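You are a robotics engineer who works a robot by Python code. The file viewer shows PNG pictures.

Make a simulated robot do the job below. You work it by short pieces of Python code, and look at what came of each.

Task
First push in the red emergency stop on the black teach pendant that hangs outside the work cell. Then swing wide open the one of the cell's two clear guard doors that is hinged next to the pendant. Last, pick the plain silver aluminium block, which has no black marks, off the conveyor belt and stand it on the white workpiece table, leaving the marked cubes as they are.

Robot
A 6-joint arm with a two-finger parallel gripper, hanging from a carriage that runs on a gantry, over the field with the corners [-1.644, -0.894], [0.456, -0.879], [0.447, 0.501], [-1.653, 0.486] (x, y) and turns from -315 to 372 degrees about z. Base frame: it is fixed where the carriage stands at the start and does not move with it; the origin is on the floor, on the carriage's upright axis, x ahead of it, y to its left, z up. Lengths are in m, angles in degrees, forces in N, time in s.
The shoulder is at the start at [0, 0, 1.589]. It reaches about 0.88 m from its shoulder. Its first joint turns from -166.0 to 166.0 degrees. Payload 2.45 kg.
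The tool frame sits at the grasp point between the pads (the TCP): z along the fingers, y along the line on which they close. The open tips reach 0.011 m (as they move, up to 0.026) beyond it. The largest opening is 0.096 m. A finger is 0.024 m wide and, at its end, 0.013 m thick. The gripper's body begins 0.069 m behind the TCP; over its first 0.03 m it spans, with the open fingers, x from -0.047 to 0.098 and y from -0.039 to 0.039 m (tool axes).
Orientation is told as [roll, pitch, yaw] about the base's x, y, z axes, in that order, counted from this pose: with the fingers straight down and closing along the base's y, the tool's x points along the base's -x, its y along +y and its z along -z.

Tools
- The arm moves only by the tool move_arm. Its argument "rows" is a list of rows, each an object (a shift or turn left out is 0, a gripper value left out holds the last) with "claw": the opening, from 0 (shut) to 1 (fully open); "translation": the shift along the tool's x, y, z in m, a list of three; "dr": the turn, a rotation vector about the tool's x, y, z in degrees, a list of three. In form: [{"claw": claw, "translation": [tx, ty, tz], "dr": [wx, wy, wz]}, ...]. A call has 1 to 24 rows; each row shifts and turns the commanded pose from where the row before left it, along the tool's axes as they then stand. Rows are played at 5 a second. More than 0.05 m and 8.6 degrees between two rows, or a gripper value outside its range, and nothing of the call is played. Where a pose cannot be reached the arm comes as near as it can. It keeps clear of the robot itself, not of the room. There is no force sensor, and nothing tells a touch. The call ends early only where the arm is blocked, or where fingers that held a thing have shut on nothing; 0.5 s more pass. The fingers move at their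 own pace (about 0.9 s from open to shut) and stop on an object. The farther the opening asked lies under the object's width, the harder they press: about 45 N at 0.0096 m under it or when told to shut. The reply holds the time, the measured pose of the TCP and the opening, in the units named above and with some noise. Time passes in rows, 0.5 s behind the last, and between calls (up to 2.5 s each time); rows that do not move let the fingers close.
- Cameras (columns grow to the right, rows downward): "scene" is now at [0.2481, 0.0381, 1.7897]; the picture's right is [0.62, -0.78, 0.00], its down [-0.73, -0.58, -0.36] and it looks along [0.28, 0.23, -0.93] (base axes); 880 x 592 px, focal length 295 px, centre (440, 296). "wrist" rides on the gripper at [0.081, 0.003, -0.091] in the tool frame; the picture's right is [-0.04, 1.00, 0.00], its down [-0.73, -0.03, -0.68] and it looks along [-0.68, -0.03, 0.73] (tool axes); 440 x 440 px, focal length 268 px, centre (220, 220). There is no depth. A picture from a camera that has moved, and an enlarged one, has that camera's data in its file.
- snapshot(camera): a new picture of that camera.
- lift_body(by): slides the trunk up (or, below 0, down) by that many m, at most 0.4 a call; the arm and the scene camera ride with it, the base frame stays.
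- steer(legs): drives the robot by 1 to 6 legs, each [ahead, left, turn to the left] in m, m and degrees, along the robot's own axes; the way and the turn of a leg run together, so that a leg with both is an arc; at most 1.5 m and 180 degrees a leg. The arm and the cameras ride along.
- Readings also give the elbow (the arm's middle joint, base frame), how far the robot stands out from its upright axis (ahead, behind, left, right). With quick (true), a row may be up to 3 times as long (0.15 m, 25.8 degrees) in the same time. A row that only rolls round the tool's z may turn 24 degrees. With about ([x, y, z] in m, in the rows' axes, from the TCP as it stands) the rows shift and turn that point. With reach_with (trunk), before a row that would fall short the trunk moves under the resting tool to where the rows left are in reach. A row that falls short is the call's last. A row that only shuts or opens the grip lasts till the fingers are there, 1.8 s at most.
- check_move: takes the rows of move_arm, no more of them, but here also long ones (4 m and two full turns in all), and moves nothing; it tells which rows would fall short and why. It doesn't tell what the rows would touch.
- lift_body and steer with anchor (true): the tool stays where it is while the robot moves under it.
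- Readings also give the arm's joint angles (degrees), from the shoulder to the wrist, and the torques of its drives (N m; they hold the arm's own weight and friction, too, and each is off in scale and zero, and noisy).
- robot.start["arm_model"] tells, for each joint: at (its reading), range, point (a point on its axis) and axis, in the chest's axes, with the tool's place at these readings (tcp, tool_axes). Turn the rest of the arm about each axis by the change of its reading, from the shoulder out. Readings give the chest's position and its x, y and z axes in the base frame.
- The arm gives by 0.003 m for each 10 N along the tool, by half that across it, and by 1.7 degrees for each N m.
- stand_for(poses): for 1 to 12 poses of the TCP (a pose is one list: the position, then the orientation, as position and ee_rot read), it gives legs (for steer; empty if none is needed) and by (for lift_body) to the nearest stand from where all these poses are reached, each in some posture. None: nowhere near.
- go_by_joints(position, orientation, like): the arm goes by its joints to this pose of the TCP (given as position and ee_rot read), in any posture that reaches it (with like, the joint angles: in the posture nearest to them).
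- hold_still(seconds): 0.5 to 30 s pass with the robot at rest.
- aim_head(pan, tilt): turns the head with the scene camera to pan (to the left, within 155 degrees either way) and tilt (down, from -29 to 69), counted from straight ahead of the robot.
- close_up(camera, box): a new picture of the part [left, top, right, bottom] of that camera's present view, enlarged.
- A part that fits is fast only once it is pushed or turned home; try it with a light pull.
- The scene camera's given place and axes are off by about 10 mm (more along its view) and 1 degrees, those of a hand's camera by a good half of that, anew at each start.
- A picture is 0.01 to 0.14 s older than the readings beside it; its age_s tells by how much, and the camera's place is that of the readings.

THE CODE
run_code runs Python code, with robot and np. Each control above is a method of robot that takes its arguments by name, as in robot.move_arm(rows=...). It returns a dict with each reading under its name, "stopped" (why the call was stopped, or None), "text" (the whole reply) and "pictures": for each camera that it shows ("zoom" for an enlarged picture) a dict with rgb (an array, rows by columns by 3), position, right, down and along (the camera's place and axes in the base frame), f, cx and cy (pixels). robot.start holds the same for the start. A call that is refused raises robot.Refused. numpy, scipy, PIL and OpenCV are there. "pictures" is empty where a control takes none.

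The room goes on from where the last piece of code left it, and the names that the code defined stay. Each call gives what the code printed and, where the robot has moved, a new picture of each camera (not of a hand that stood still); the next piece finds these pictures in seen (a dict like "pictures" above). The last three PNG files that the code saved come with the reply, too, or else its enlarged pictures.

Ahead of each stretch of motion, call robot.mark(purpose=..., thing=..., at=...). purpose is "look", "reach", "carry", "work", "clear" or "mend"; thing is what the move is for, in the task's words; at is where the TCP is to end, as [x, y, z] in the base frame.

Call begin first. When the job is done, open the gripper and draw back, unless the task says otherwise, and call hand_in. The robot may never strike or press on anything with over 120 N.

Request:
begin()

```text
The code runs in /workdir/runs/start0.
t: 0.0
position: [0.5972, -0.0351, 1.2819]
ee_rot: [0.0, 0.0, 0.0]
gripper_width: 0.0959
joint angles: [3.4, 53.9, 0.0, 60.9, 0.0, -114.8, -3.4]
joint torques: [2.51, 20.85, -0.76, 5.96, 0.12, -0.26, 0.15]
elbow: [0.308, -0.0204, 1.4083]
trunk travel left (down, up): [-0.542, 0.06]
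robot x, y, heading: [0.0001, -0.0004, 0.0]
stands out: [0.645, 0.094, 0.13, 0.105]
chest position: [0.0004, 0.0004, 1.5881]
chest axes: [[1.0, 0.0, 0.0], [0.0, 1.0, 0.0], [0.0, 0.0, 1.0]]
head pan, tilt: [38.4, 68.8]
at 0 s; pictures: scene, wrist
```

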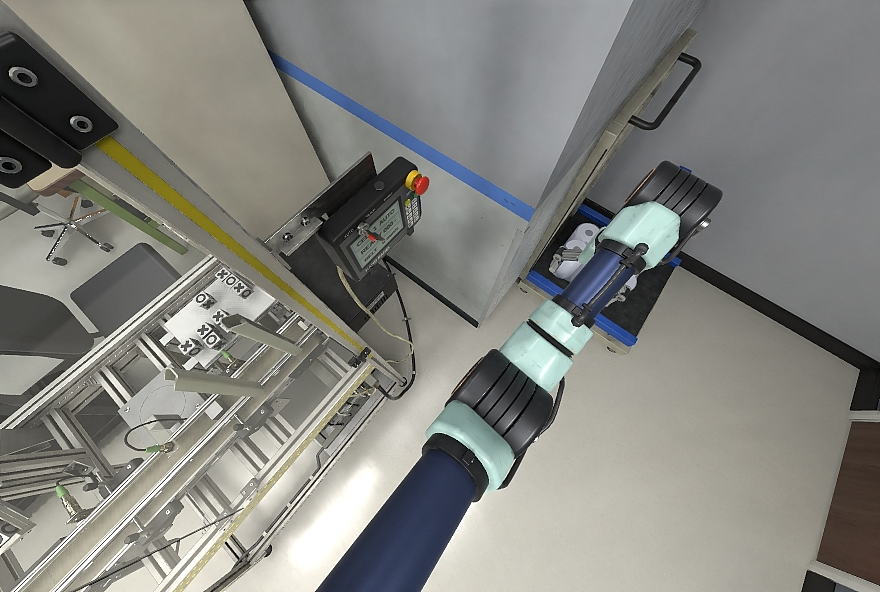

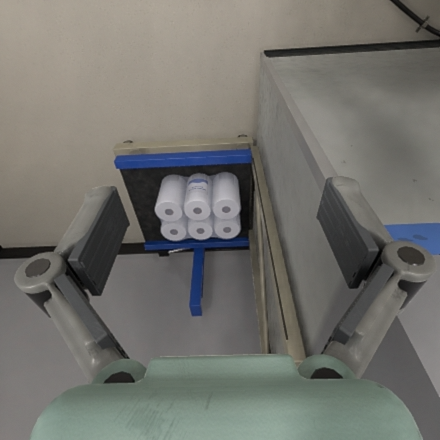

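```python
import json
for k,v in robot.start.items():
    if k!='pictures': print(k, v)
for k,v in robot.start['pictures'].items():
    print(k,{a:b for a,b in v.items() if a!='rgb'})
print([m for m in dir(robot) if not m.startswith('_')])
r=robot.close_up(camera='scene',box=[260,120,480,340])
```

```text
stopped None
text t: 0.0
position: [0.5972, -0.0351, 1.2819]
ee_rot: [0.0, 0.0, 0.0]
gripper_width: 0.0959
joint angles: [3.4, 53.9, 0.0, 60.9, 0.0, -114.8, -3.4]
joint torques: [2.51, 20.85, -0.76, 5.96, 0.12, -0.26, 0.15]
elbow: [0.308, -0.0204, 1.4083]
trunk travel left (down, up): [-0.542, 0.06]
robot x, y, heading: [0.0001, -0.0004, 0.0]
stands out: [0.645, 0.094, 0.13, 0.105]
chest position: [0.0004, 0.0004, 1.5881]
chest axes: [[1.0, 0.0, 0.0], [0.0, 1.0, 0.0], [0.0, 0.0, 1.0]]
head pan, tilt: [38.4, 68.8]
t 0.0
position [0.5972, -0.0351, 1.2819]
ee_rot [0.0, 0.0, 0.0]
gripper_width 0.0959
joint angles [3.4, 53.9, 0.0, 60.9, 0.0, -114.8, -3.4]
joint torques [2.51, 20.85, -0.76, 5.96, 0.12, -0.26, 0.15]
elbow [0.308, -0.0204, 1.4083]
trunk travel left (down, up) [-0.542, 0.06]
robot x, y, heading [0.0001, -0.0004, 0.0]
stands out [0.645, 0.094, 0.13, 0.105]
chest position [0.0004, 0.0004, 1.5881]
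chest axes [[1.0, 0.0, 0.0], [0.0, 1.0, 0.0], [0.0, 0.0, 1.0]]
head pan, tilt [38.4, 68.8]
arm_model {'at': [3.35, 53.88, 0.0, 60.93, 0.0, -114.8, -3.35], 'range': [[-164.0, 164.0], [-66.0, 124.0], [0.0, 0.0], [2.0, 147.0], [-164.0, 164.0], [-115.0, 55.0], [-172.0, 172.0]], 'point': [[0.0, 0.0, 0.1009], [0.0, 0.0, 0.0], [0.0856, -0.005, -0.0626], [0.3069, -0.018, -0.1792], [0.4103, -0.0241, -0.1715], [0.5977, -0.035, -0.0848], [0.5977, -0.035, -0.1548]], 'axis': [[0.0, 0.0, -1.0], [-0.0585, -0.9983, 0.0], [0.0, 0.0, 0.0], [-0.0585, -0.9983, 0.0], [0.9062, -0.0531, 0.4196], [-0.0585, -0.9983, 0.0], [0.0002, -0.0001, -1.0]], 'slides': [False, False, False, False, False, False, False], 'tcp': [0.5977, -0.035, -0.3064], 'tool_axes': [[-1.0, 0.0001, -0.0002], [0.0001, 1.0, -0.0001], [0.0002, -0.0001, -1.0]]}
scene {'position': array([0.2481, 0.0381, 1.7897]), 'right': array([ 0.6209, -0.7839,  0.    ]), 'down': array([-0.7306, -0.5787, -0.3624]), 'along': array([ 0.2841,  0.225 , -0.932 ]), 'f': 294.9, 'cx': 440.0, 'cy': 296.0, 'age_s': 0.025}
wrist {'position': array([ 0.5161, -0.0324,  1.3734]), 'right': array([ 0.0401,  0.9992, -0.0012]), 'down': array([ 0.7333, -0.0285,  0.6793]), 'along': array([ 0.6788, -0.0282, -0.7338]), 'f': 267.6, 'cx': 220.0, 'cy': 220.0, 'age_s': 0.027}
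['Refused', 'start']
at 0 s; pictures: 002_zoom.png
```

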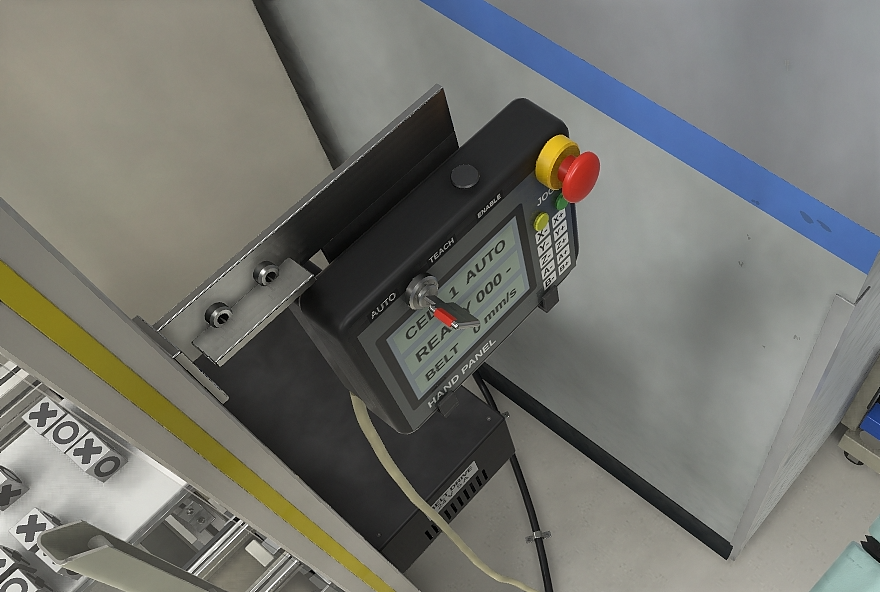

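```python
from PIL import Image, ImageDraw
from scipy.spatial.transform import Rotation as Rot
np.set_printoptions(precision=4,suppress=True)
P={}
P['s0']=robot.start['pictures']['scene']; P['w0']=robot.start['pictures']['wrist']; P['z0']=r['pictures']['zoom']
def ray(p,u,v):
    d=np.array(p['along'])+np.array(p['right'])*(u-p['cx'])/p['f']+np.array(p['down'])*(v-p['cy'])/p['f']
    return np.array(p['position']),d/np.linalg.norm(d)
def proj(p,X):
    d=np.array(X)-p['position']; z=d@p['along']
    return np.array([p['cx']+p['f']*(d@p['right'])/z,p['cy']+p['f']*(d@p['down'])/z])
def tri(*obs):
    A=np.zeros((3,3));b=np.zeros(3);rs=[]
    for p,u,v in obs:
        o,d=ray(P[p] if isinstance(p,str) else p,u,v);M=np.eye(3)-np.outer(d,d);A+=M;b+=M@o;rs.append((o,M))
    X=np.linalg.solve(A,b)
    return X,[round(float(np.linalg.norm(M@(X-o))),4) for o,M in rs]
def hit(p,u,v,ax,val):
    o,d=ray(P[p] if isinstance(p,str) else p,u,v);return o+d*(val-o[ax])/d[ax]
def show(r):
    print(r['text'])
def cam(p): print({a:b for a,b in p.items() if a!='rgb'})
robot.mark(purpose='look',thing='work cell and guard doors',at=[0.5972,-0.0351,1.2819])
r=robot.aim_head(pan=115,tilt=42);show(r)
P['s1']=r['pictures']['scene'];cam(P['s1'])
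```

```text
t: 1.9
position: [0.5972, -0.0352, 1.2819]
ee_rot: [0.0, 0.0, 0.0]
gripper_width: 0.0959
joint angles: [3.4, 53.9, 0.0, 60.9, 0.0, -114.8, -3.3]
joint torques: [2.7, 20.69, -1.06, 6.19, 0.08, -0.3, 0.14]
elbow: [0.308, -0.0204, 1.4083]
trunk travel left (down, up): [-0.542, 0.06]
robot x, y, heading: [0.0001, -0.0004, 0.0]
stands out: [0.645, 0.094, 0.13, 0.105]
chest position: [0.0004, 0.0004, 1.5881]
chest axes: [[1.0, 0.0, 0.0], [0.0, 1.0, 0.0], [0.0, 0.0, 1.0]]
head pan, tilt: [115.1, 41.9]
Traceback (most recent call last):
  File "code2", line 26, in <module>
    P['s1']=r['pictures']['scene'];cam(P['s1'])
            ~~~~~~~~~~~~~^^^^^^^^^
KeyError: 'scene'
at 2 s; pictures: scene, wrist
```

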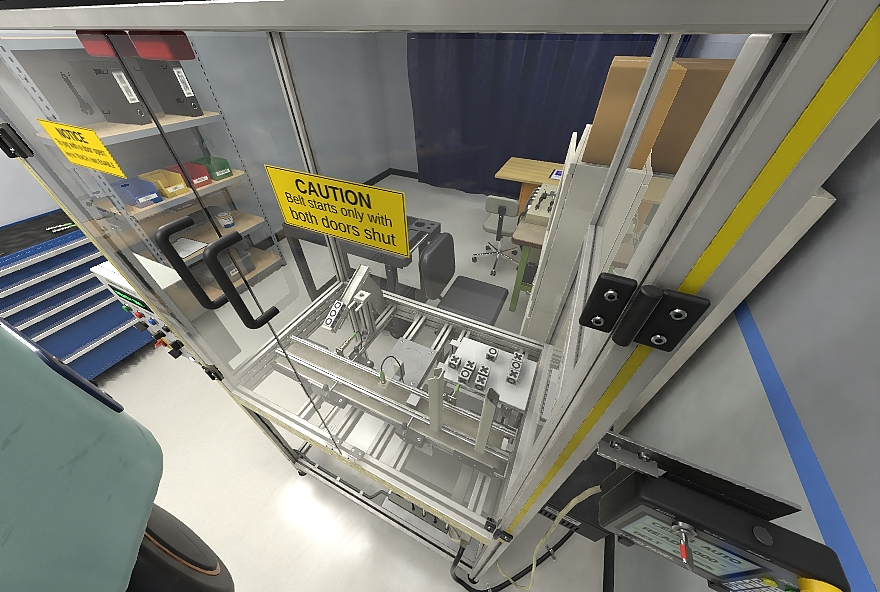

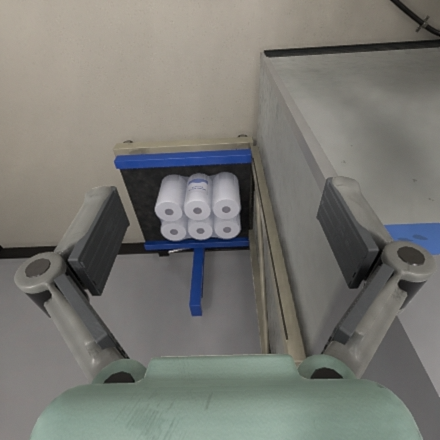

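```python
P['s1']=seen['scene'];cam(P['s1'])
def zoom(name,box,camera='scene'):
    r=robot.close_up(camera=camera,box=box);P[name]=r['pictures']['zoom'];print(name,P[name]['rgb'].shape);cam(P[name]);return P[name]
zoom('z1a',[280,240,580,480]);zoom('z1b',[130,180,340,350]);zoom('z1c',[20,20,240,200]);
```

```text
{'position': array([0.1598, 0.086 , 1.8269]), 'right': array([0.9057, 0.4238, 0.    ]), 'down': array([ 0.2832, -0.6052, -0.744 ]), 'along': array([-0.3153,  0.6739, -0.6681]), 'f': 294.9, 'cx': 440.0, 'cy': 296.0, 'age_s': 0.052}
z1a (592, 880, 3)
{'position': array([0.1598, 0.086 , 1.8269]), 'right': array([0.9057, 0.4238, 0.    ]), 'down': array([ 0.2832, -0.6052, -0.744 ]), 'along': array([-0.3153,  0.6739, -0.6681]), 'f': 727.4, 'cx': 464.7, 'cy': 138.1, 'age_s': 0.052}
z1b (592, 880, 3)
{'position': array([0.1598, 0.086 , 1.8269]), 'right': array([0.9057, 0.4238, 0.    ]), 'down': array([ 0.2832, -0.6052, -0.744 ]), 'along': array([-0.3153,  0.6739, -0.6681]), 'f': 1027.0, 'cx': 1153.9, 'cy': 404.0, 'age_s': 0.052}
z1c (592, 880, 3)
{'position': array([0.1598, 0.086 , 1.8269]), 'right': array([0.9057, 0.4238, 0.    ]), 'down': array([ 0.2832, -0.6052, -0.744 ]), 'along': array([-0.3153,  0.6739, -0.6681]), 'f': 969.9, 'cx': 1447.1, 'cy': 907.7, 'age_s': 0.052}
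at 2 s; pictures: 005_zoom.png, 006_zoom.png, 007_zoom.png
```

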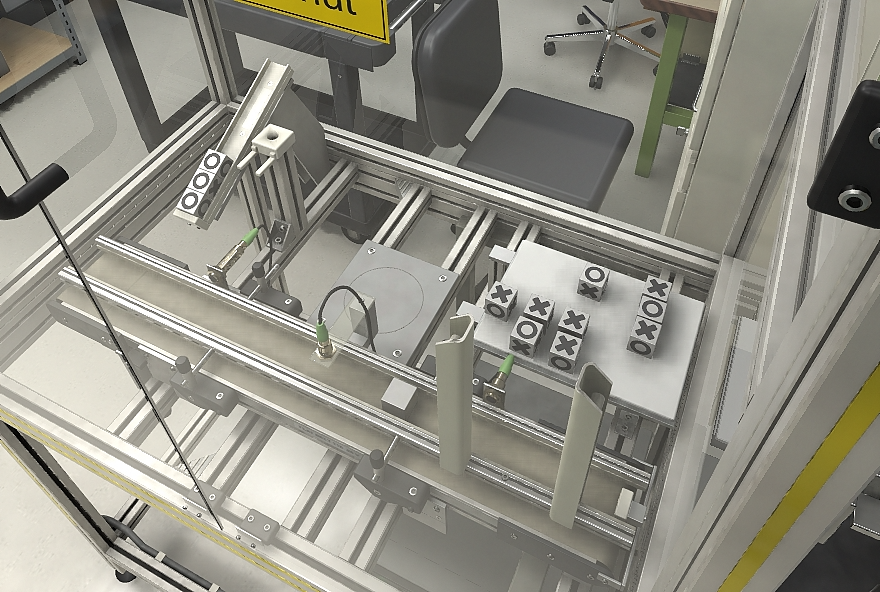

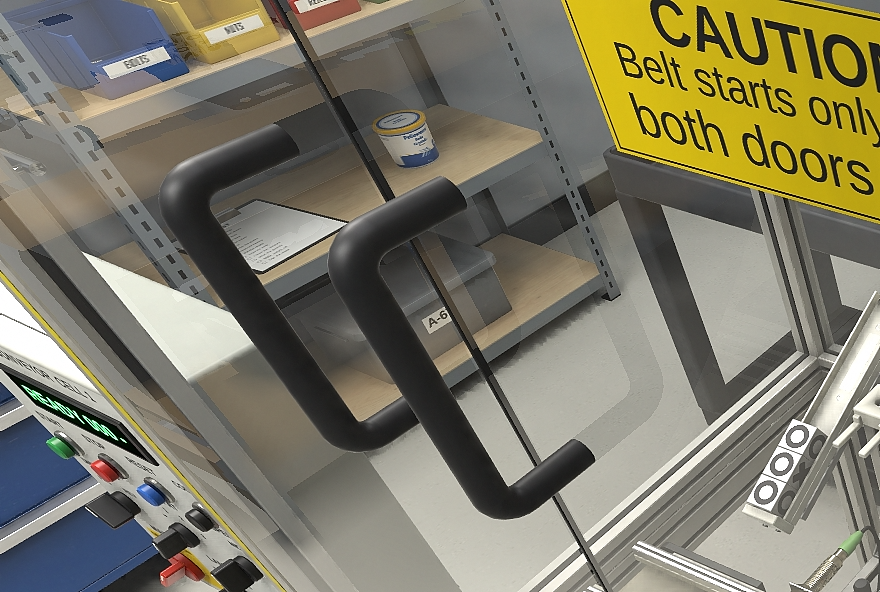

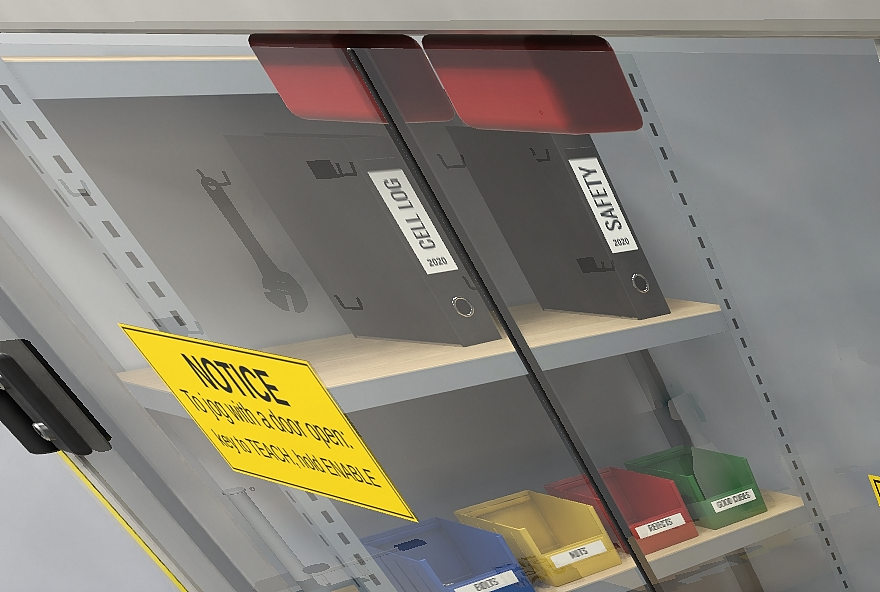

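```python
zoom('z1d',[580,400,880,592]);zoom('z1e',[400,310,560,430]);
for n,o in dict(hs1=((24,76),(678,314)),hs2=((81,124),(658,340)),hs3=((9,165),(597,321)),br1=((305,221),(644,456)),br2=((287,237),(616,445)),en=((379,186),(762,535)),lh=((362,355),(497,530)),cubeO=((201,298),(492,351))).items():
    print(n,tri(('s0',*o[0]),('s1',*o[1])))
```

```text
z1d (592, 880, 3)
{'position': array([0.1598, 0.086 , 1.8269]), 'right': array([0.9057, 0.4238, 0.    ]), 'down': array([ 0.2832, -0.6052, -0.744 ]), 'along': array([-0.3153,  0.6739, -0.6681]), 'f': 865.0, 'cx': -410.7, 'cy': -276.3, 'age_s': 0.052}
z1e (592, 880, 3)
{'position': array([0.1598, 0.086 , 1.8269]), 'right': array([0.9057, 0.4238, 0.    ]), 'down': array([ 0.2832, -0.6052, -0.744 ]), 'along': array([-0.3153,  0.6739, -0.6681]), 'f': 1454.8, 'cx': 242.7, 'cy': -69.1, 'age_s': 0.052}
hs1 (array([0.2398, 0.263 , 1.7018]), [0.004, 0.004])
hs2 (array([0.2387, 0.2601, 1.6803]), [0.0045, 0.0045])
hs3 (array([0.2028, 0.2651, 1.6778]), [0.0051, 0.0051])
br1 (array([0.3087, 0.2883, 1.4956]), [0.0058, 0.0058])
br2 (array([0.2809, 0.2872, 1.4968]), [0.0056, 0.0056])
en (array([0.4053, 0.2616, 1.4885]), [0.0047, 0.0047])
lh (array([0.2207, 0.2668, 1.0377]), [0.0111, 0.0111])
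cubeO (array([0.0678, 0.6985, 1.0597]), [0.0088, 0.0088])
at 2 s; pictures: 008_zoom.png, 009_zoom.png
```

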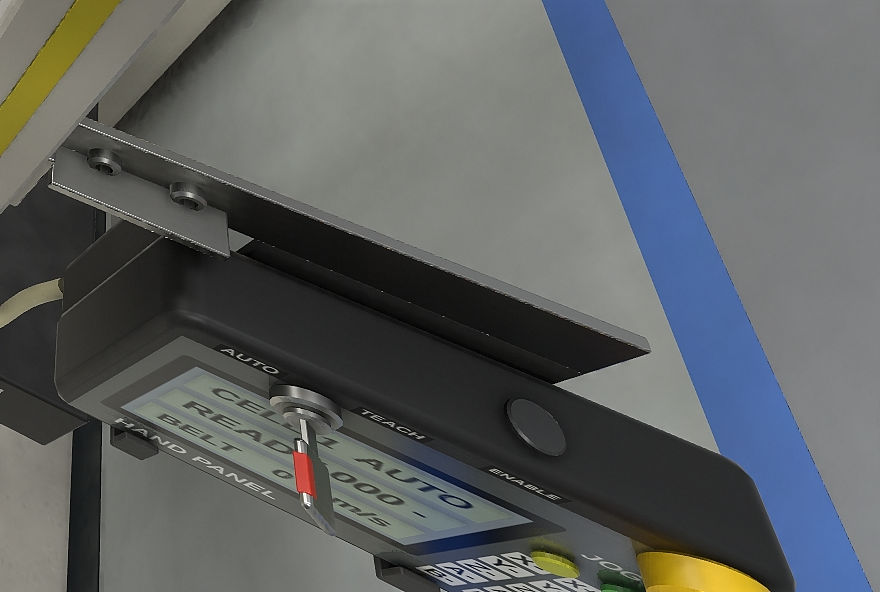

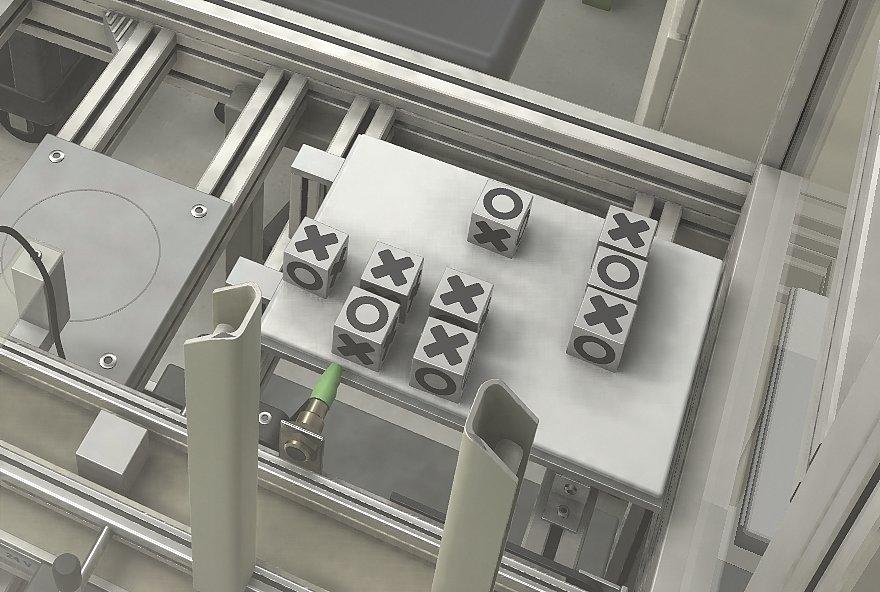

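```python
robot.mark(purpose='look',thing='free room in front of the cell',at=[0.5972,-0.0351,1.2819])
r=robot.aim_head(pan=-70,tilt=35)
def snap(name,camera='scene'):
    r=robot.snapshot(camera=camera);P[name]=r['pictures'][camera];cam(P[name]);return r
snap('s2');
```

```text
{'position': array([ 0.2346, -0.0943,  1.8388]), 'right': array([-0.9389, -0.3441,  0.    ]), 'down': array([-0.1973,  0.5384, -0.8192]), 'along': array([ 0.2819, -0.7692, -0.5735]), 'f': 294.9, 'cx': 440.0, 'cy': 296.0, 'age_s': 0.042}
at 5 s; pictures: scene, wrist
```

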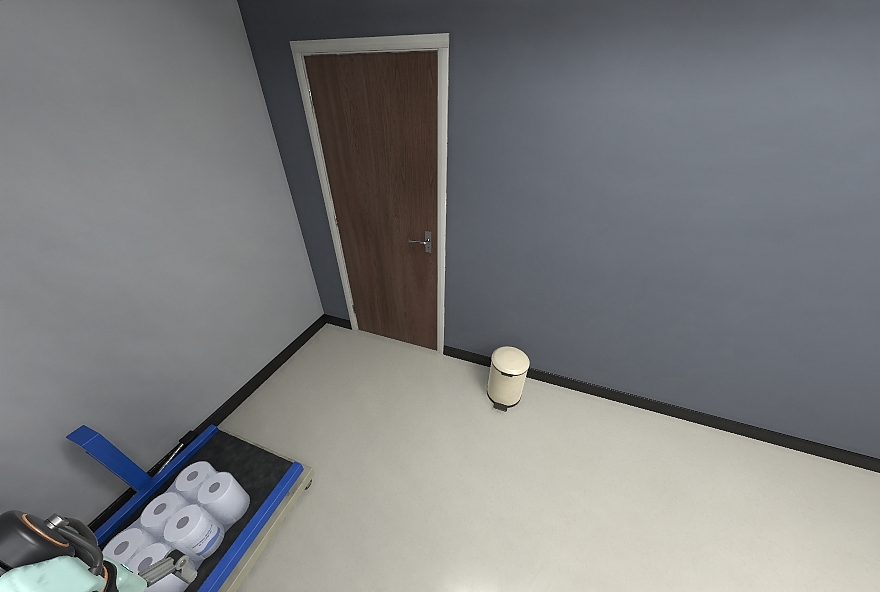

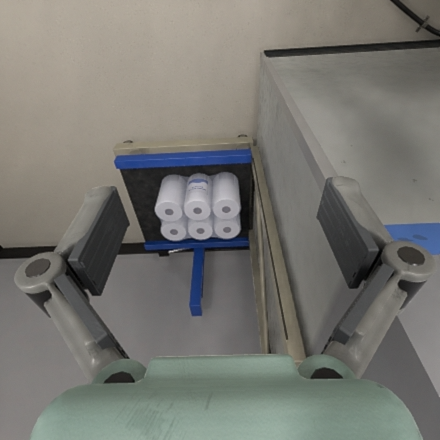

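```python
print('pillar',hit('s0',478,326,2,0),hit('s0',390,264,2,0),'wall',hit('s0',860,372,2,0),hit('s0',680,265,2,0))
print('estop',hit('z0',581,176,1,0.21),hit('z0',581,176,1,0.2))
for y in (0.255,0.265):
  print('handle feet',hit('z1b',452,192,1,y),hit('z1b',585,452,1,y),hit('z1b',287,140,1,y),'gap',hit('z1b',385,190,1,y),hit('z1a',220,528,1,y),hit('z1c',350,48,1,y))
print('block',hit('z1e',112,440,2,1.05),hit('z1e',112,440,2,1.0))
AM=robot.start['arm_model']
q0=np.array(AM['at']);AX=np.array(AM['axis']);PT=np.array(AM['point']);RG=np.array(AM['range'])
T0=np.array(AM['tcp']);R0=np.array(AM['tool_axes']).T
BASE=np.diag([-1.,1,-1])
def fk(q,full=False):
    R=np.eye(3);t=np.zeros(3);pts=[]
    for i in range(7):
        pts.append(R@PT[i]+t)
        if i==2: continue
        Ri=Rot.from_rotvec(AX[i]/np.linalg.norm(AX[i])*np.radians(q[i]-q0[i])).as_matrix()
        t=R@(PT[i]-Ri@PT[i])+t;R=R@Ri
    return (R@T0+t,R@R0,pts) if full else (R@T0+t,R@R0)
def e2R(e): return Rot.from_euler('xyz',e,degrees=True).as_matrix()@BASE
def R2e(R): return Rot.from_matrix(R@BASE.T).as_euler('xyz',degrees=True)
def Rz(a): return Rot.from_euler('z',a,degrees=True).as_matrix()
def Ry(a): return Rot.from_euler('y',a,degrees=True).as_matrix()
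def Rx(a): return Rot.from_euler('x',a,degrees=True).as_matrix()
L1=np.linalg.norm(PT[3]);L2=np.linalg.norm(PT[5]-PT[3]);L3=np.linalg.norm(T0-PT[5])
a1=np.degrees(np.arcsin(PT[3][2]/L1));a2=np.degrees(np.arcsin((PT[5]-PT[3])[2]/L2))
print(L1,L2,L3,a1,a2)
def wrap(a): return (a+180)%360-180
def ik(p,R,st):
    # st: x,y,heading,chest z
    C=Rz(st[2]);p=C.T@(np.array(p)-[st[0],st[1],st[3]]);R=C.T@R
    w=p-L3*R[:,2];d=np.linalg.norm(w);out=[]
    if d>L1+L2 or d<abs(L1-L2): return out
    for s in (1,-1):
        j1=-np.degrees(np.arctan2(s*w[1],s*w[0]));el=np.degrees(np.arctan2(w[2],s*np.hypot(w[0],w[1])))
        A=np.degrees(np.arccos((L1**2+d*d-L2**2)/(2*L1*d)));B=np.degrees(np.arccos((L2**2+d*d-L1**2)/(2*L2*d)))
        j2=wrap(q0[1]+(el-A)-a1);j4=q0[3]+(A+B)-(a2-a1)
        F=Rz(-j1)@Ry(-(j2+j4-90))
        z=F.T@R[:,2]
        for s2 in (-1,1):
            j6=s2*np.degrees(np.arccos(np.clip(z[0],-1,1)));j5=np.degrees(np.arctan2(-s2*z[1],s2*z[2]))
            _,Rq=fk([j1,j2,0,j4,j5,j6,0]);M=Rq.T@R;j7=np.degrees(np.arctan2(M[1,0],M[0,0]))
            q=np.array([j1,j2,0,j4,j5,j6,j7]);m=np.minimum(q-RG[:,0],RG[:,1]-q);m[2]=999
            out.append((round(m.min(),1),q))
    out.sort(key=lambda x:-x[0]);return out
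print(ik([0.5972,-0.0351,1.2819],e2R([0,0,0]),[0,0,0,1.588])[0])
def toolR(head,pitch,roll=0):
    # pitch below horizontal; roll 0: as at start (camera under / toward robot), 180: camera on top
    return Rz(head)@Ry(pitch-90)@BASE@Rz(roll)
print(toolR(90,0,0))
for m,q in ik([0.47,0.2,1.46],toolR(90,10,20),[0.2,-0.5,60,1.588]): print(m,q,Rz(60)@fk(q)[0]+[0.2,-0.5,1.588])
```

```text
pillar [0.7834 0.1584 0.    ] [0.7656 0.8816 0.    ] wall [ 1.9588 -1.7781  0.    ] [ 1.9824 -0.6669 -0.    ]
estop [0.4313 0.21   1.5097] [0.4207 0.2    1.526 ]
handle feet [-0.1697  0.255   1.6561] [-0.1708  0.255   1.5378] [-0.2531  0.255   1.6561] gap [-0.2086  0.255   1.6473] [-0.2226  0.255   0.9556] [-0.208   0.255   1.8249]
handle feet [-0.1892  0.265   1.646 ] [-0.1904  0.265   1.5207] [-0.2776  0.265   1.646 ] gap [-0.2304  0.265   1.6366] [-0.2452  0.265   0.904 ] [-0.2298  0.265   1.8248]
block [-0.0892  0.4408  1.05  ] [-0.1052  0.4637  1.    ]
0.3558430131392213 0.30621071176560755 0.22160000000000002 -30.237987619972216 17.95587368922158
(np.float64(0.0), array([   3.3636,   53.7989,    0.    ,   61.1558,    0.    , -114.9546,
         -3.3694]))
[[-0. -1.  0.]
 [-0.  0.  1.]
 [-1.  0. -0.]]
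63.9 [ -0.7321  45.2131   0.      77.584   38.224  -51.0909 -11.8828] [0.47 0.2  1.46]
3.9 [  -0.7321   45.2131    0.       77.584  -141.776    51.0909  168.1175] [0.4701 0.1999 1.46  ]
-50.4 [ 179.2679 -116.3723    0.       77.584   -40.6447  -47.6602 -135.5241] [0.47 0.2  1.46]
-50.4 [ 179.2679 -116.3723    0.       77.584   139.3553   47.6602   44.4761] [0.4699 0.1999 1.4599]
at 5 s; pictures: none, as the robot has not moved
```

```python
H=np.array([0.22,0.255]);B0=np.array([-0.18,0.215]);ZH=1.59
def doorpose(th,dl,pitch,H=H,B0=B0,z=ZH,back=0.005):
    b=np.r_[H,0]+Rz(th)@np.r_[B0-H,z];R=toolR(90+th+dl,pitch,0);return b-back*R[:,2],R
res=[]
for pitch in (0,-15):
 for d0,d1 in ((0,-30),(0,-45),(-15,-45),(15,-45),(-30,-30)):
  best=(-999,)
  for x in np.arange(-0.1,0.4,0.04):
   for y in np.arange(-0.7,-0.35,0.04):
    for z in (1.588,1.64):
      m=999
      for th in (0,105,90,75,60,45,30):
        s=ik(*doorpose(th,d0+(d1-d0)*max(0,th-10)/95,pitch),[x,y,60,z])
        s=[a for a in s if a[1][5]<0]
        m=min(m,s[0][0] if s else -999)
        if m<best[0]:break
      if m>best[0]:best=(m,round(x,2),round(y,2),z)
  print(pitch,d0,d1,best)
```

```text
0 0 -30 (np.float64(1.3), np.float64(0.18), np.float64(-0.54), 1.588)
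0 0 -45 (np.float64(7.4), np.float64(0.1), np.float64(-0.58), 1.588)
0 -15 -45 (np.float64(3.9), np.float64(0.06), np.float64(-0.58), 1.588)
0 15 -45 (np.float64(9.9), np.float64(0.14), np.float64(-0.58), 1.588)
0 -30 -30 (np.float64(-9.7), np.float64(0.1), np.float64(-0.5), 1.64)
-15 0 -30 (np.float64(6.5), np.float64(0.14), np.float64(-0.58), 1.588)
-15 0 -45 (np.float64(12.1), np.float64(0.1), np.float64(-0.58), 1.64)
-15 -15 -45 (np.float64(7.7), np.float64(0.06), np.float64(-0.58), 1.588)
-15 15 -45 (np.float64(14.4), np.float64(0.14), np.float64(-0.58), 1.64)
-15 -30 -30 (np.float64(-5.7), np.float64(0.06), np.float64(-0.5), 1.588)
at 5 s; pictures: none, as the robot has not moved
```

```python
def leg_to(cur,tgt):
    th=np.radians(tgt[2]-cur[2]);d=(Rz(-cur[2])@np.r_[np.array(tgt[:2])-cur[:2],0])[:2]
    if abs(th)>1e-4:
        V=np.array([[np.sin(th),-(1-np.cos(th))],[1-np.cos(th),np.sin(th)]])/th;d=np.linalg.solve(V,d)
    return [float(d[0]),float(d[1]),float(np.degrees(th))]
robot.mark(purpose='reach',thing='red emergency stop',at=[0.56,-0.105,1.282])
robot.aim_head(pan=52,tilt=30)
lg=leg_to(r['robot x, y, heading'],[0.15,-0.54,50]);print(lg)
r=robot.steer(legs=[lg]);show(r)
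snap('s3');
```

```text
[-0.09518083813041142, -0.5703194656809382, 50.0]
t: 10.8
position: [0.5636, -0.1049, 1.2827]
ee_rot: [0.0, 0.0, 49.9]
gripper_width: 0.0959
joint angles: [3.3, 53.9, 0.0, 60.9, 0.0, -114.8, -3.3]
joint torques: [2.66, 20.76, -0.93, 5.64, 0.08, -0.33, 0.15]
elbow: [0.3641, -0.3168, 1.408]
trunk travel left (down, up): [-0.542, 0.06]
robot x, y, heading: [0.1547, -0.5405, 49.6]
stands out: [0.645, 0.094, 0.142, 0.105]
chest position: [0.1511, -0.5388, 1.5892]
chest axes: [[0.6444, 0.7647, 0.0], [-0.7647, 0.6444, 0.0], [0.0, 0.0, 1.0]]
head pan, tilt: [52.1, 29.9]
{'position': array([ 0.2591, -0.2848,  1.8478]), 'right': array([0.9783, 0.2074, 0.    ]), 'down': array([ 0.1035, -0.4883, -0.8665]), 'along': array([-0.1797,  0.8477, -0.4991]), 'f': 294.9, 'cx': 440.0, 'cy': 296.0, 'age_s': 0.025}
at 11 s; pictures: scene, wrist
```

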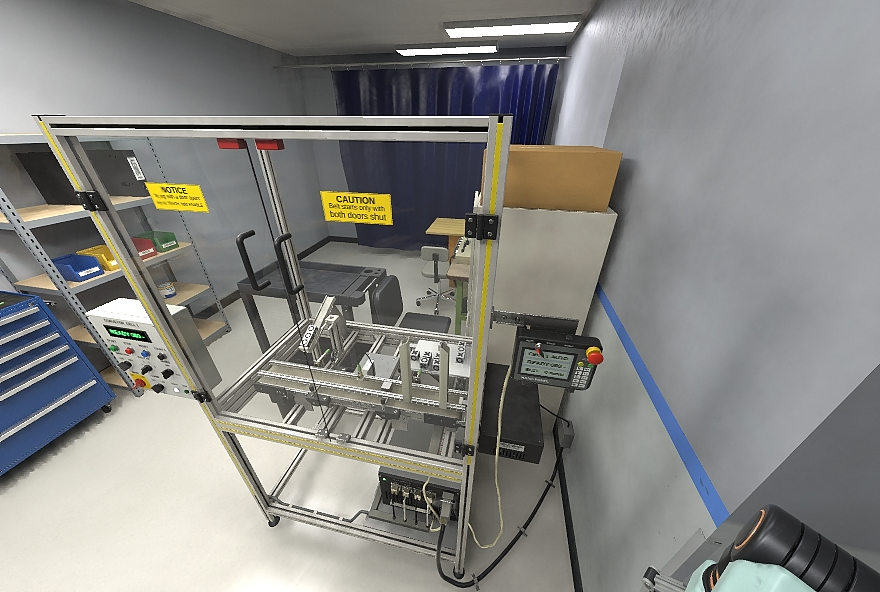

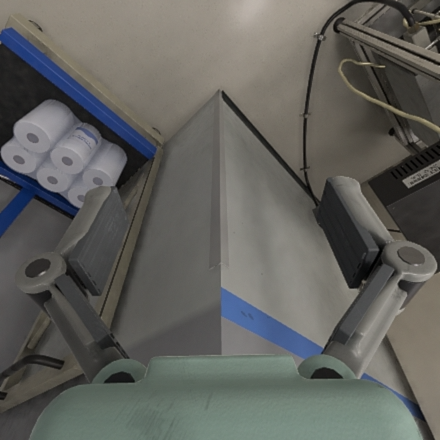

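```python
P['w3']=seen['wrist'];cam(P['w3']);cam(seen['scene'])
zoom('z3a',[475,300,622,399]);zoom('z3b',[200,215,347,314]);zoom('z3c',[400,170,547,269]);
```

```text
{'position': array([ 0.5077, -0.1647,  1.3732]), 'right': array([-0.739 ,  0.6737, -0.0007]), 'down': array([0.4937, 0.5422, 0.68  ]), 'along': array([ 0.4584,  0.5021, -0.7333]), 'f': 267.6, 'cx': 220.0, 'cy': 220.0, 'age_s': 0.028}
{'position': array([ 0.2591, -0.2848,  1.8478]), 'right': array([0.9783, 0.2074, 0.    ]), 'down': array([ 0.1035, -0.4883, -0.8665]), 'along': array([-0.1797,  0.8477, -0.4991]), 'f': 294.9, 'cx': 440.0, 'cy': 296.0, 'age_s': 0.025}
z3a (592, 880, 3)
{'position': array([ 0.2591, -0.2848,  1.8478]), 'right': array([0.9783, 0.2074, 0.    ]), 'down': array([ 0.1035, -0.4883, -0.8665]), 'along': array([-0.1797,  0.8477, -0.4991]), 'f': 1763.5, 'cx': -208.8, 'cy': -23.9, 'age_s': 0.025}
z3b (592, 880, 3)
{'position': array([ 0.2591, -0.2848,  1.8478]), 'right': array([0.9783, 0.2074, 0.    ]), 'down': array([ 0.1035, -0.4883, -0.8665]), 'along': array([-0.1797,  0.8477, -0.4991]), 'f': 1763.5, 'cx': 1435.6, 'cy': 484.4, 'age_s': 0.025}
z3c (592, 880, 3)
{'position': array([ 0.2591, -0.2848,  1.8478]), 'right': array([0.9783, 0.2074, 0.    ]), 'down': array([ 0.1035, -0.4883, -0.8665]), 'along': array([-0.1797,  0.8477, -0.4991]), 'f': 1763.5, 'cx': 239.7, 'cy': 753.5, 'age_s': 0.025}
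at 11 s; pictures: 017_zoom.png, 018_zoom.png, 019_zoom.png
```

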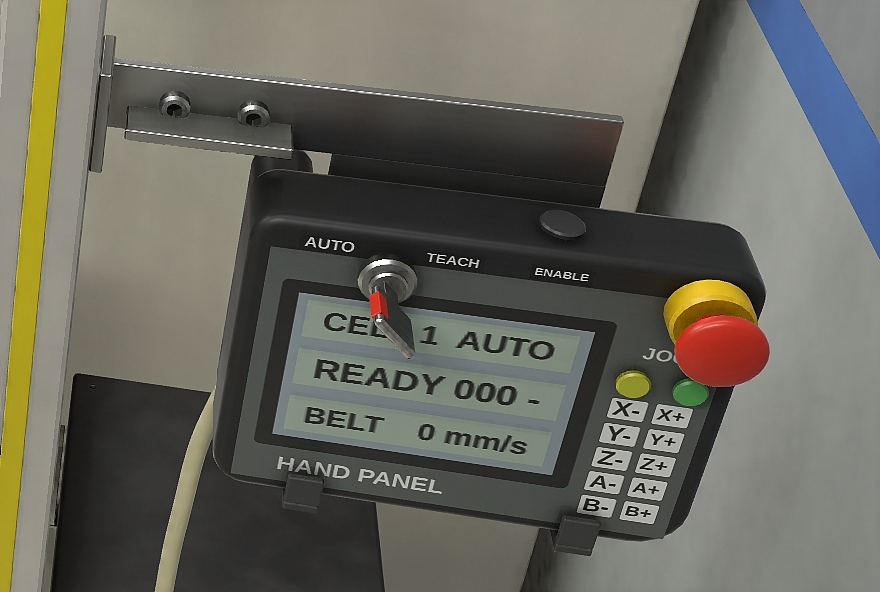

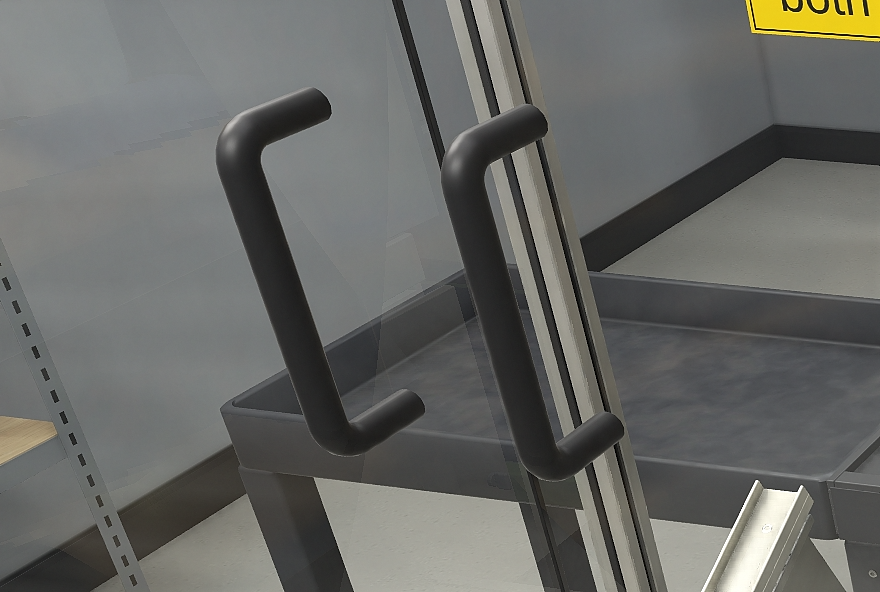

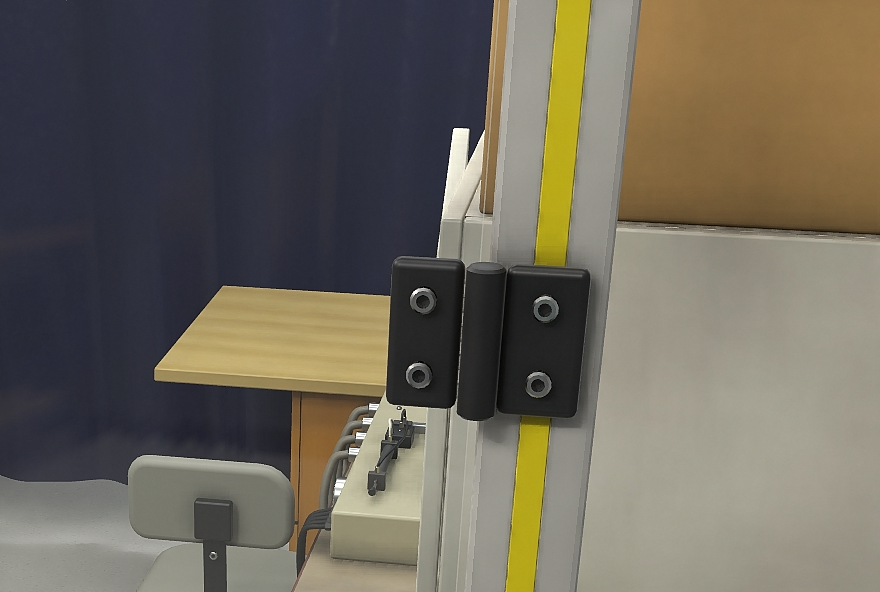

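```python
zoom('z3d',[335,320,482,419]);zoom('z3e',[300,380,500,500]);zoom('z3f',[200,100,520,240]);
```

```text
z3d (592, 880, 3)
{'position': array([ 0.2591, -0.2848,  1.8478]), 'right': array([0.9783, 0.2074, 0.    ]), 'down': array([ 0.1035, -0.4883, -0.8665]), 'along': array([-0.1797,  0.8477, -0.4991]), 'f': 1763.5, 'cx': 628.4, 'cy': -143.5, 'age_s': 0.025}
z3e (592, 880, 3)
{'position': array([ 0.2591, -0.2848,  1.8478]), 'right': array([0.9783, 0.2074, 0.    ]), 'down': array([ 0.1035, -0.4883, -0.8665]), 'along': array([-0.1797,  0.8477, -0.4991]), 'f': 1297.6, 'cx': 616.0, 'cy': -337.6, 'age_s': 0.025}
z3f (592, 880, 3)
{'position': array([ 0.2591, -0.2848,  1.8478]), 'right': array([0.9783, 0.2074, 0.    ]), 'down': array([ 0.1035, -0.4883, -0.8665]), 'along': array([-0.1797,  0.8477, -0.4991]), 'f': 811.0, 'cx': 660.0, 'cy': 642.5, 'age_s': 0.025}
at 11 s; pictures: 020_zoom.png, 021_zoom.png, 022_zoom.png
```

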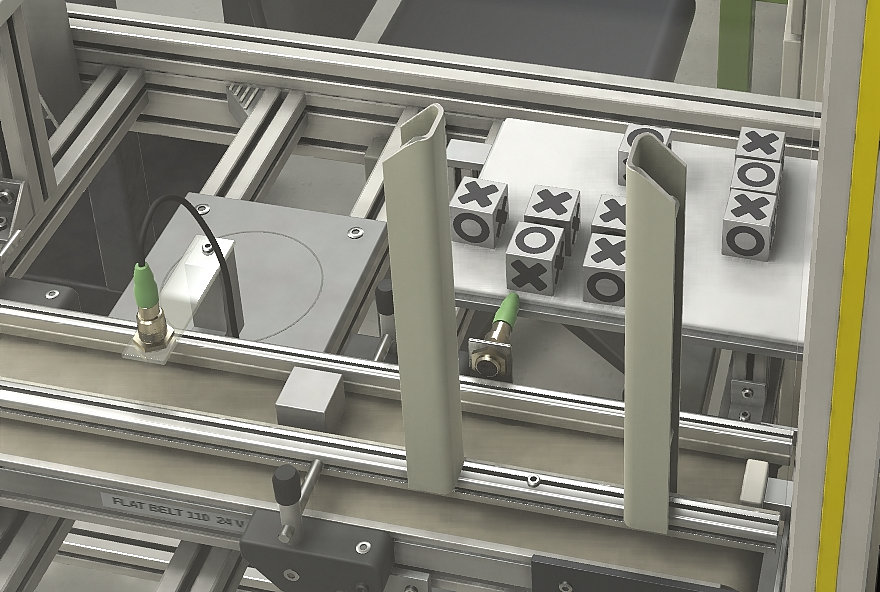

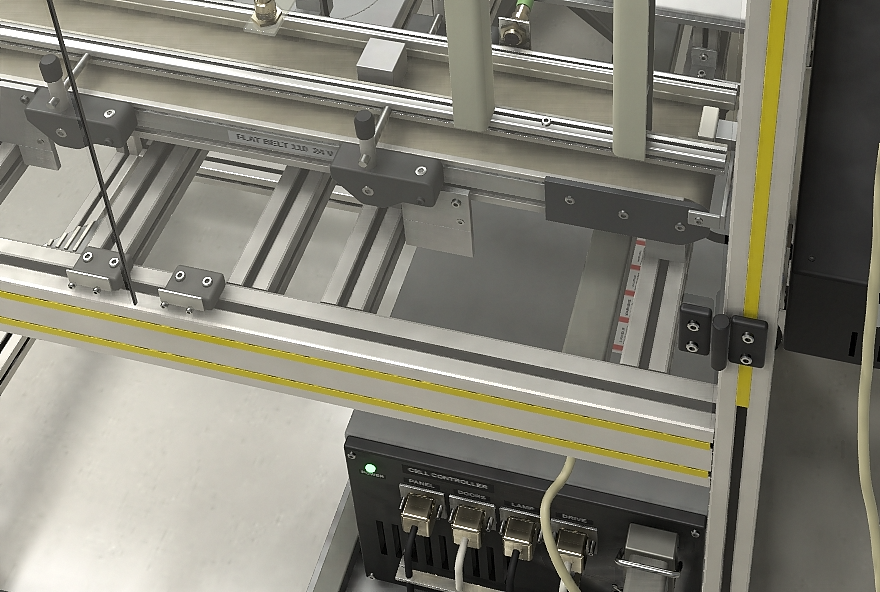

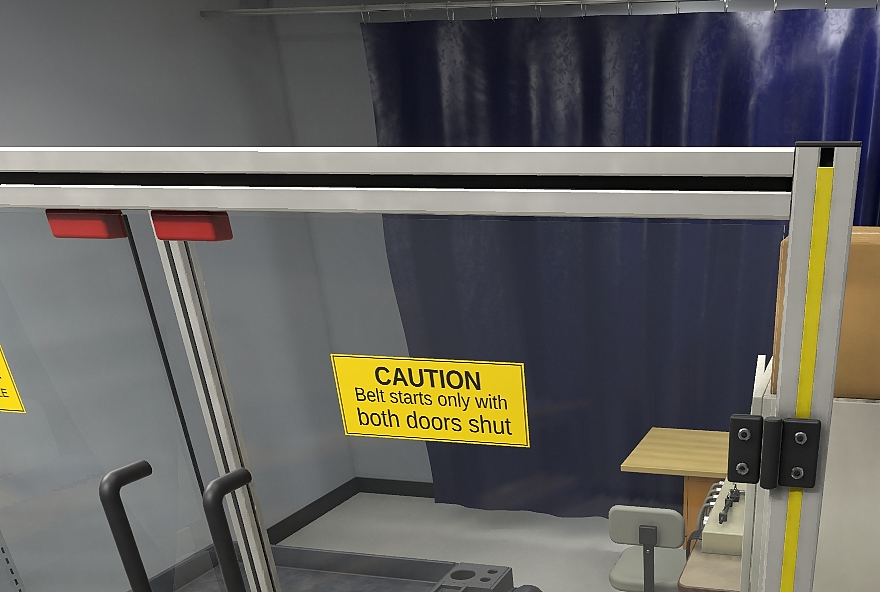

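```python
from scipy.optimize import least_squares
OBS=dict(
hs1=[('s0',24,76),('s1',678,314),('z3c',545,309)],hs2=[('s0',81,124),('s1',658,340),('z3c',538,385)],
hs3=[('s0',9,165),('s1',597,321),('z3c',418,376)],hs4=[('s1',610,295),('z3c',423,301)],
br1=[('z0',266,274),('z1d',187,198),('z3a',254,114)],br2=[('z0',218,316),('z1d',104,164),('z3a',174,105)],
en=[('z0',464,175),('z1d',538,426),('z3a',563,222)],pc=[('z0',443,88),('z1d',650,351),('z3a',623,122)],
yb=[('z0',542,222),('z1d',555,566),('z3a',632,385)],es=[('z0',581,177),('z3a',723,351)],
scrBL=[('z0',421,401),('z1d',121,407),('z3a',272,436)],scrTL=[('z0',387,340),('z1d',197,366),('z3a',299,293)],scrTR=[('z0',516,216),('z1d',533,520),('z3a',594,332)],scrBR=[('z0',529,295),('z1d',404,545),('z3a',553,475)],
bBL=[('z1e',102,409),('z3d',294,366)],bBR=[('z1e',148,430),('z3d',342,374)],bFR=[('z1e',123,475),('z3d',324,412)],bFL=[('z1e',76,453),('z3d',276,404)],
c1=[('z1e',317,242),('z3d',479,194)],c2=[('z1e',369,314),('z3d',535,239)],c3=[('z1e',394,266),('z3d',552,202)],c7=[('z1e',628,230),('z3d',760,143)],c8=[('z1e',618,272),('z3d',756,174)],c9=[('z1e',606,314),('z3d',751,207)],c9f=[('z1e',594,350),('z3d',745,241)],
tBL=[('z1e',361,133),('z3d',505,118)],ps1=[('z1e',199,211),('z3d',356,233)],ps2=[('z1e',57,156),('z3d',202,209)],
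hfT=[('z1b',452,194),('z3b',535,121)],hfB=[('z1b',583,453),('z3b',612,426)],hlT=[('z1b',285,141),('z3b',318,105)],
hcT=[('z1b',357,256),('z3b',465,156)],hcB=[('z1b',500,498),('z3b',547,461)],
ca1=[('s1',265,166),('z3f',331,354)],ca2=[('s1',405,192),('z3f',525,363)],ca3=[('z1a',389,43),('z3f',530,447)],ca4=[('z1b',617,151),('z3f',345,435)],
gapB=[('z1a',221,528),('z3e',135,304)],mg1=[('z1a',251,518),('z3e',180,275)],mg2=[('z1a',267,527),('z3e',208,281)],
cl1=[('z1a',412,491),('z3d',363,547)],
hT=[('s1',652,291),('z3c',486,268)],
pil=[('s0',478,326),('w0',263,52),('w3',219,91)],rc=[('s0',860,371),('s2',326,323)],
)
def same(p,q): return np.allclose(p['position'],q['position'],atol=2e-4) and np.allclose(p['along'],q['along'],atol=2e-4)
CAL={'s':np.zeros(6),'w':np.zeros(6)}
def kind(n): return 'w' if n[0] in 'wv' else 's'
def corr(n,c=None):
    p=dict(P[n]);c=CAL[kind(n)] if c is None else c
    M=np.array([p['right'],p['down'],p['along']]).T
    p['position']=p['position']+M@c[:3];M=M@Rot.from_rotvec(c[3:]).as_matrix()
    p['right'],p['down'],p['along']=M.T;return p
CON=[('hfT','hfB',0,.001),('hfT','hfB',1,.001),('hcT','hcB',0,.002),('hcT','hcB',1,.002),('c1','c7',2,.001),('c1','c9',2,.001),('c2','c8',2,.001),('ps1','ps2',2,.001),('ca1','ca2',2,.001),('ca3','ca4',2,.0005),('hfT','hlT',2,.001)]
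def bundle():
    names=list(OBS);X0=np.array([tri(*OBS[n])[0] for n in names]);views={o[0] for n in names for o in OBS[n]}
    def f(x,ret=False):
        c={'s':x[:6],'w':x[6:12]};X=dict(zip(names,x[12:].reshape(-1,3)));C={v:corr(v,c[kind(v)]) for v in views}
        res=[];E={}
        for n in names:
            for v,a,b in OBS[n]:
                e=proj(C[v],X[n])-[a+.5,b+.5];res+=list(e/(1.0 if P[v]['f']<400 else 2.0));E[n,v]=e
        for a,b,k,s in CON: res.append((X[a][k]-X[b][k])/s)
        res+=[X['pil'][2]/.01,X['rc'][2]/.01]
        res+=list(x[:3]/.008)+list(x[3:6]/.015)+list(x[6:9]/.005)+list(x[9:12]/.009)
        return (X,E) if ret else np.array(res)
    s=least_squares(f,np.r_[CAL['s'],CAL['w'],X0.ravel()],loss='soft_l1',x_scale=0.01)
    CAL['s']=s.x[:6];CAL['w']=s.x[6:12];X,E=f(s.x,True)
    sd=np.sqrt(np.diag(np.linalg.inv(s.jac.T@s.jac)))
    print('cost',s.cost,CAL,sd[:12]);print('bad',{k:e.round(1) for k,e in E.items() if np.linalg.norm(e)>3})
    return X,dict(zip(names,sd[12:].reshape(-1,3)))
X,SD=bundle()
for n in X: print(n,X[n],SD[n])
```

```text
cost 14.019794492552625 {'s': array([ 0.011 ,  0.0007,  0.0036,  0.0057, -0.0019, -0.0092]), 'w': array([ 0.001 ,  0.0008,  0.0006, -0.0048,  0.0028,  0.0046])} [0.0015 0.0027 0.0037 0.0014 0.0011 0.0017 0.0049 0.0049 0.005  0.005
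 0.0067 0.009 ]
bad {('scrBR', 'z0'): array([ 0.4, -6.4]), ('hcT', 'z1b'): array([-1.3, -3. ]), ('hcT', 'z3b'): array([1.1, 6.3]), ('hcB', 'z1b'): array([2.3, 2.1])}
hs1 [0.2471 0.2726 1.6953] [0.0021 0.0018 0.0043]
hs2 [0.2466 0.2717 1.6715] [0.0021 0.0018 0.0042]
hs3 [0.2088 0.2736 1.6706] [0.0019 0.002  0.0042]
hs4 [0.2086 0.2743 1.6948] [0.002  0.0023 0.0043]
br1 [0.3254 0.3104 1.4642] [0.0025 0.0016 0.0038]
br2 [0.2953 0.3098 1.4645] [0.0023 0.0016 0.0038]
en [0.4393 0.2907 1.4467] [0.0028 0.0012 0.0036]
pc [0.4576 0.3156 1.4772] [0.0029 0.0012 0.0037]
yb [0.4731 0.2729 1.3898] [0.0029 0.0011 0.0034]
es [0.4914 0.2542 1.4262] [0.0031 0.0027 0.0041]
scrBL [0.3501 0.2753 1.3353] [0.0025 0.0015 0.0035]
scrTL [0.3498 0.2751 1.4092] [0.0025 0.0013 0.0036]
scrTR [0.456  0.2761 1.4095] [0.0029 0.0011 0.0035]
scrBR [0.4562 0.2759 1.3366] [0.0029 0.0013 0.0034]
bBL [-0.1209  0.5016  0.9747] [0.0024 0.004  0.0056]
bBR [-0.0871  0.501   0.9757] [0.0023 0.004  0.0055]
bFR [-0.0868  0.4676  0.9758] [0.0022 0.0036 0.0053]
bFL [-0.1204  0.4684  0.9745] [0.0023 0.0037 0.0053]
c1 [-0.0401  0.6603  1.0048] [0.002  0.0043 0.0044]
c2 [0.013  0.6206 1.0074] [0.0021 0.0044 0.0049]
c3 [0.0134 0.6659 1.0029] [0.0023 0.006  0.0066]
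c7 [0.149  0.7626 1.0048] [0.0023 0.0049 0.0044]
c8 [0.1518 0.7235 1.0074] [0.0023 0.0051 0.0049]
c9 [0.1532 0.6899 1.0047] [0.0023 0.0044 0.0044]
c9f [0.1528 0.6707 0.9895] [0.0022 0.0057 0.0063]
tBL [-0.0589  0.7922  0.9696] [0.003  0.0084 0.0081]
ps1 [-0.1698  0.7343  0.8783] [0.0028 0.0059 0.0062]
ps2 [-0.3021  0.7336  0.8783] [0.0034 0.0059 0.0062]
hfT [-0.1992  0.2793  1.6332] [0.0017 0.0014 0.004 ]
hfB [-0.1991  0.2792  1.5032] [0.0017 0.0014 0.0037]
hlT [-0.2936  0.2786  1.6329] [0.0021 0.0016 0.004 ]
hcT [-0.2011  0.2422  1.6294] [0.0022 0.0016 0.0043]
hcB [-0.2017  0.2416  1.5075] [0.0022 0.0018 0.004 ]
ca1 [-0.0999  0.28    1.7317] [0.004  0.0033 0.0044]
ca2 [0.0485 0.2841 1.732 ] [0.0027 0.0037 0.0045]
ca3 [0.0487 0.2823 1.6725] [0.0021 0.0024 0.0043]
ca4 [-0.1015  0.2804  1.6725] [0.0028 0.0022 0.0043]
gapB [-0.2475  0.2829  0.8662] [0.0038 0.0037 0.0074]
mg1 [-0.2158  0.3044  0.8831] [0.0036 0.0038 0.0073]
mg2 [-0.1912  0.3046  0.883 ] [0.0034 0.0038 0.0073]
cl1 [-0.0372  0.3958  0.948 ] [0.0026 0.0046 0.0067]
hT [0.2278 0.2724 1.7069] [0.0021 0.0021 0.0043]
pil [0.7948 0.1563 0.0016] [0.0063 0.0054 0.01  ]
rc [ 1.9995 -1.7683  0.0003] [0.0145 0.0133 0.01  ]
at 11 s; pictures: none, as the robot has not moved
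```

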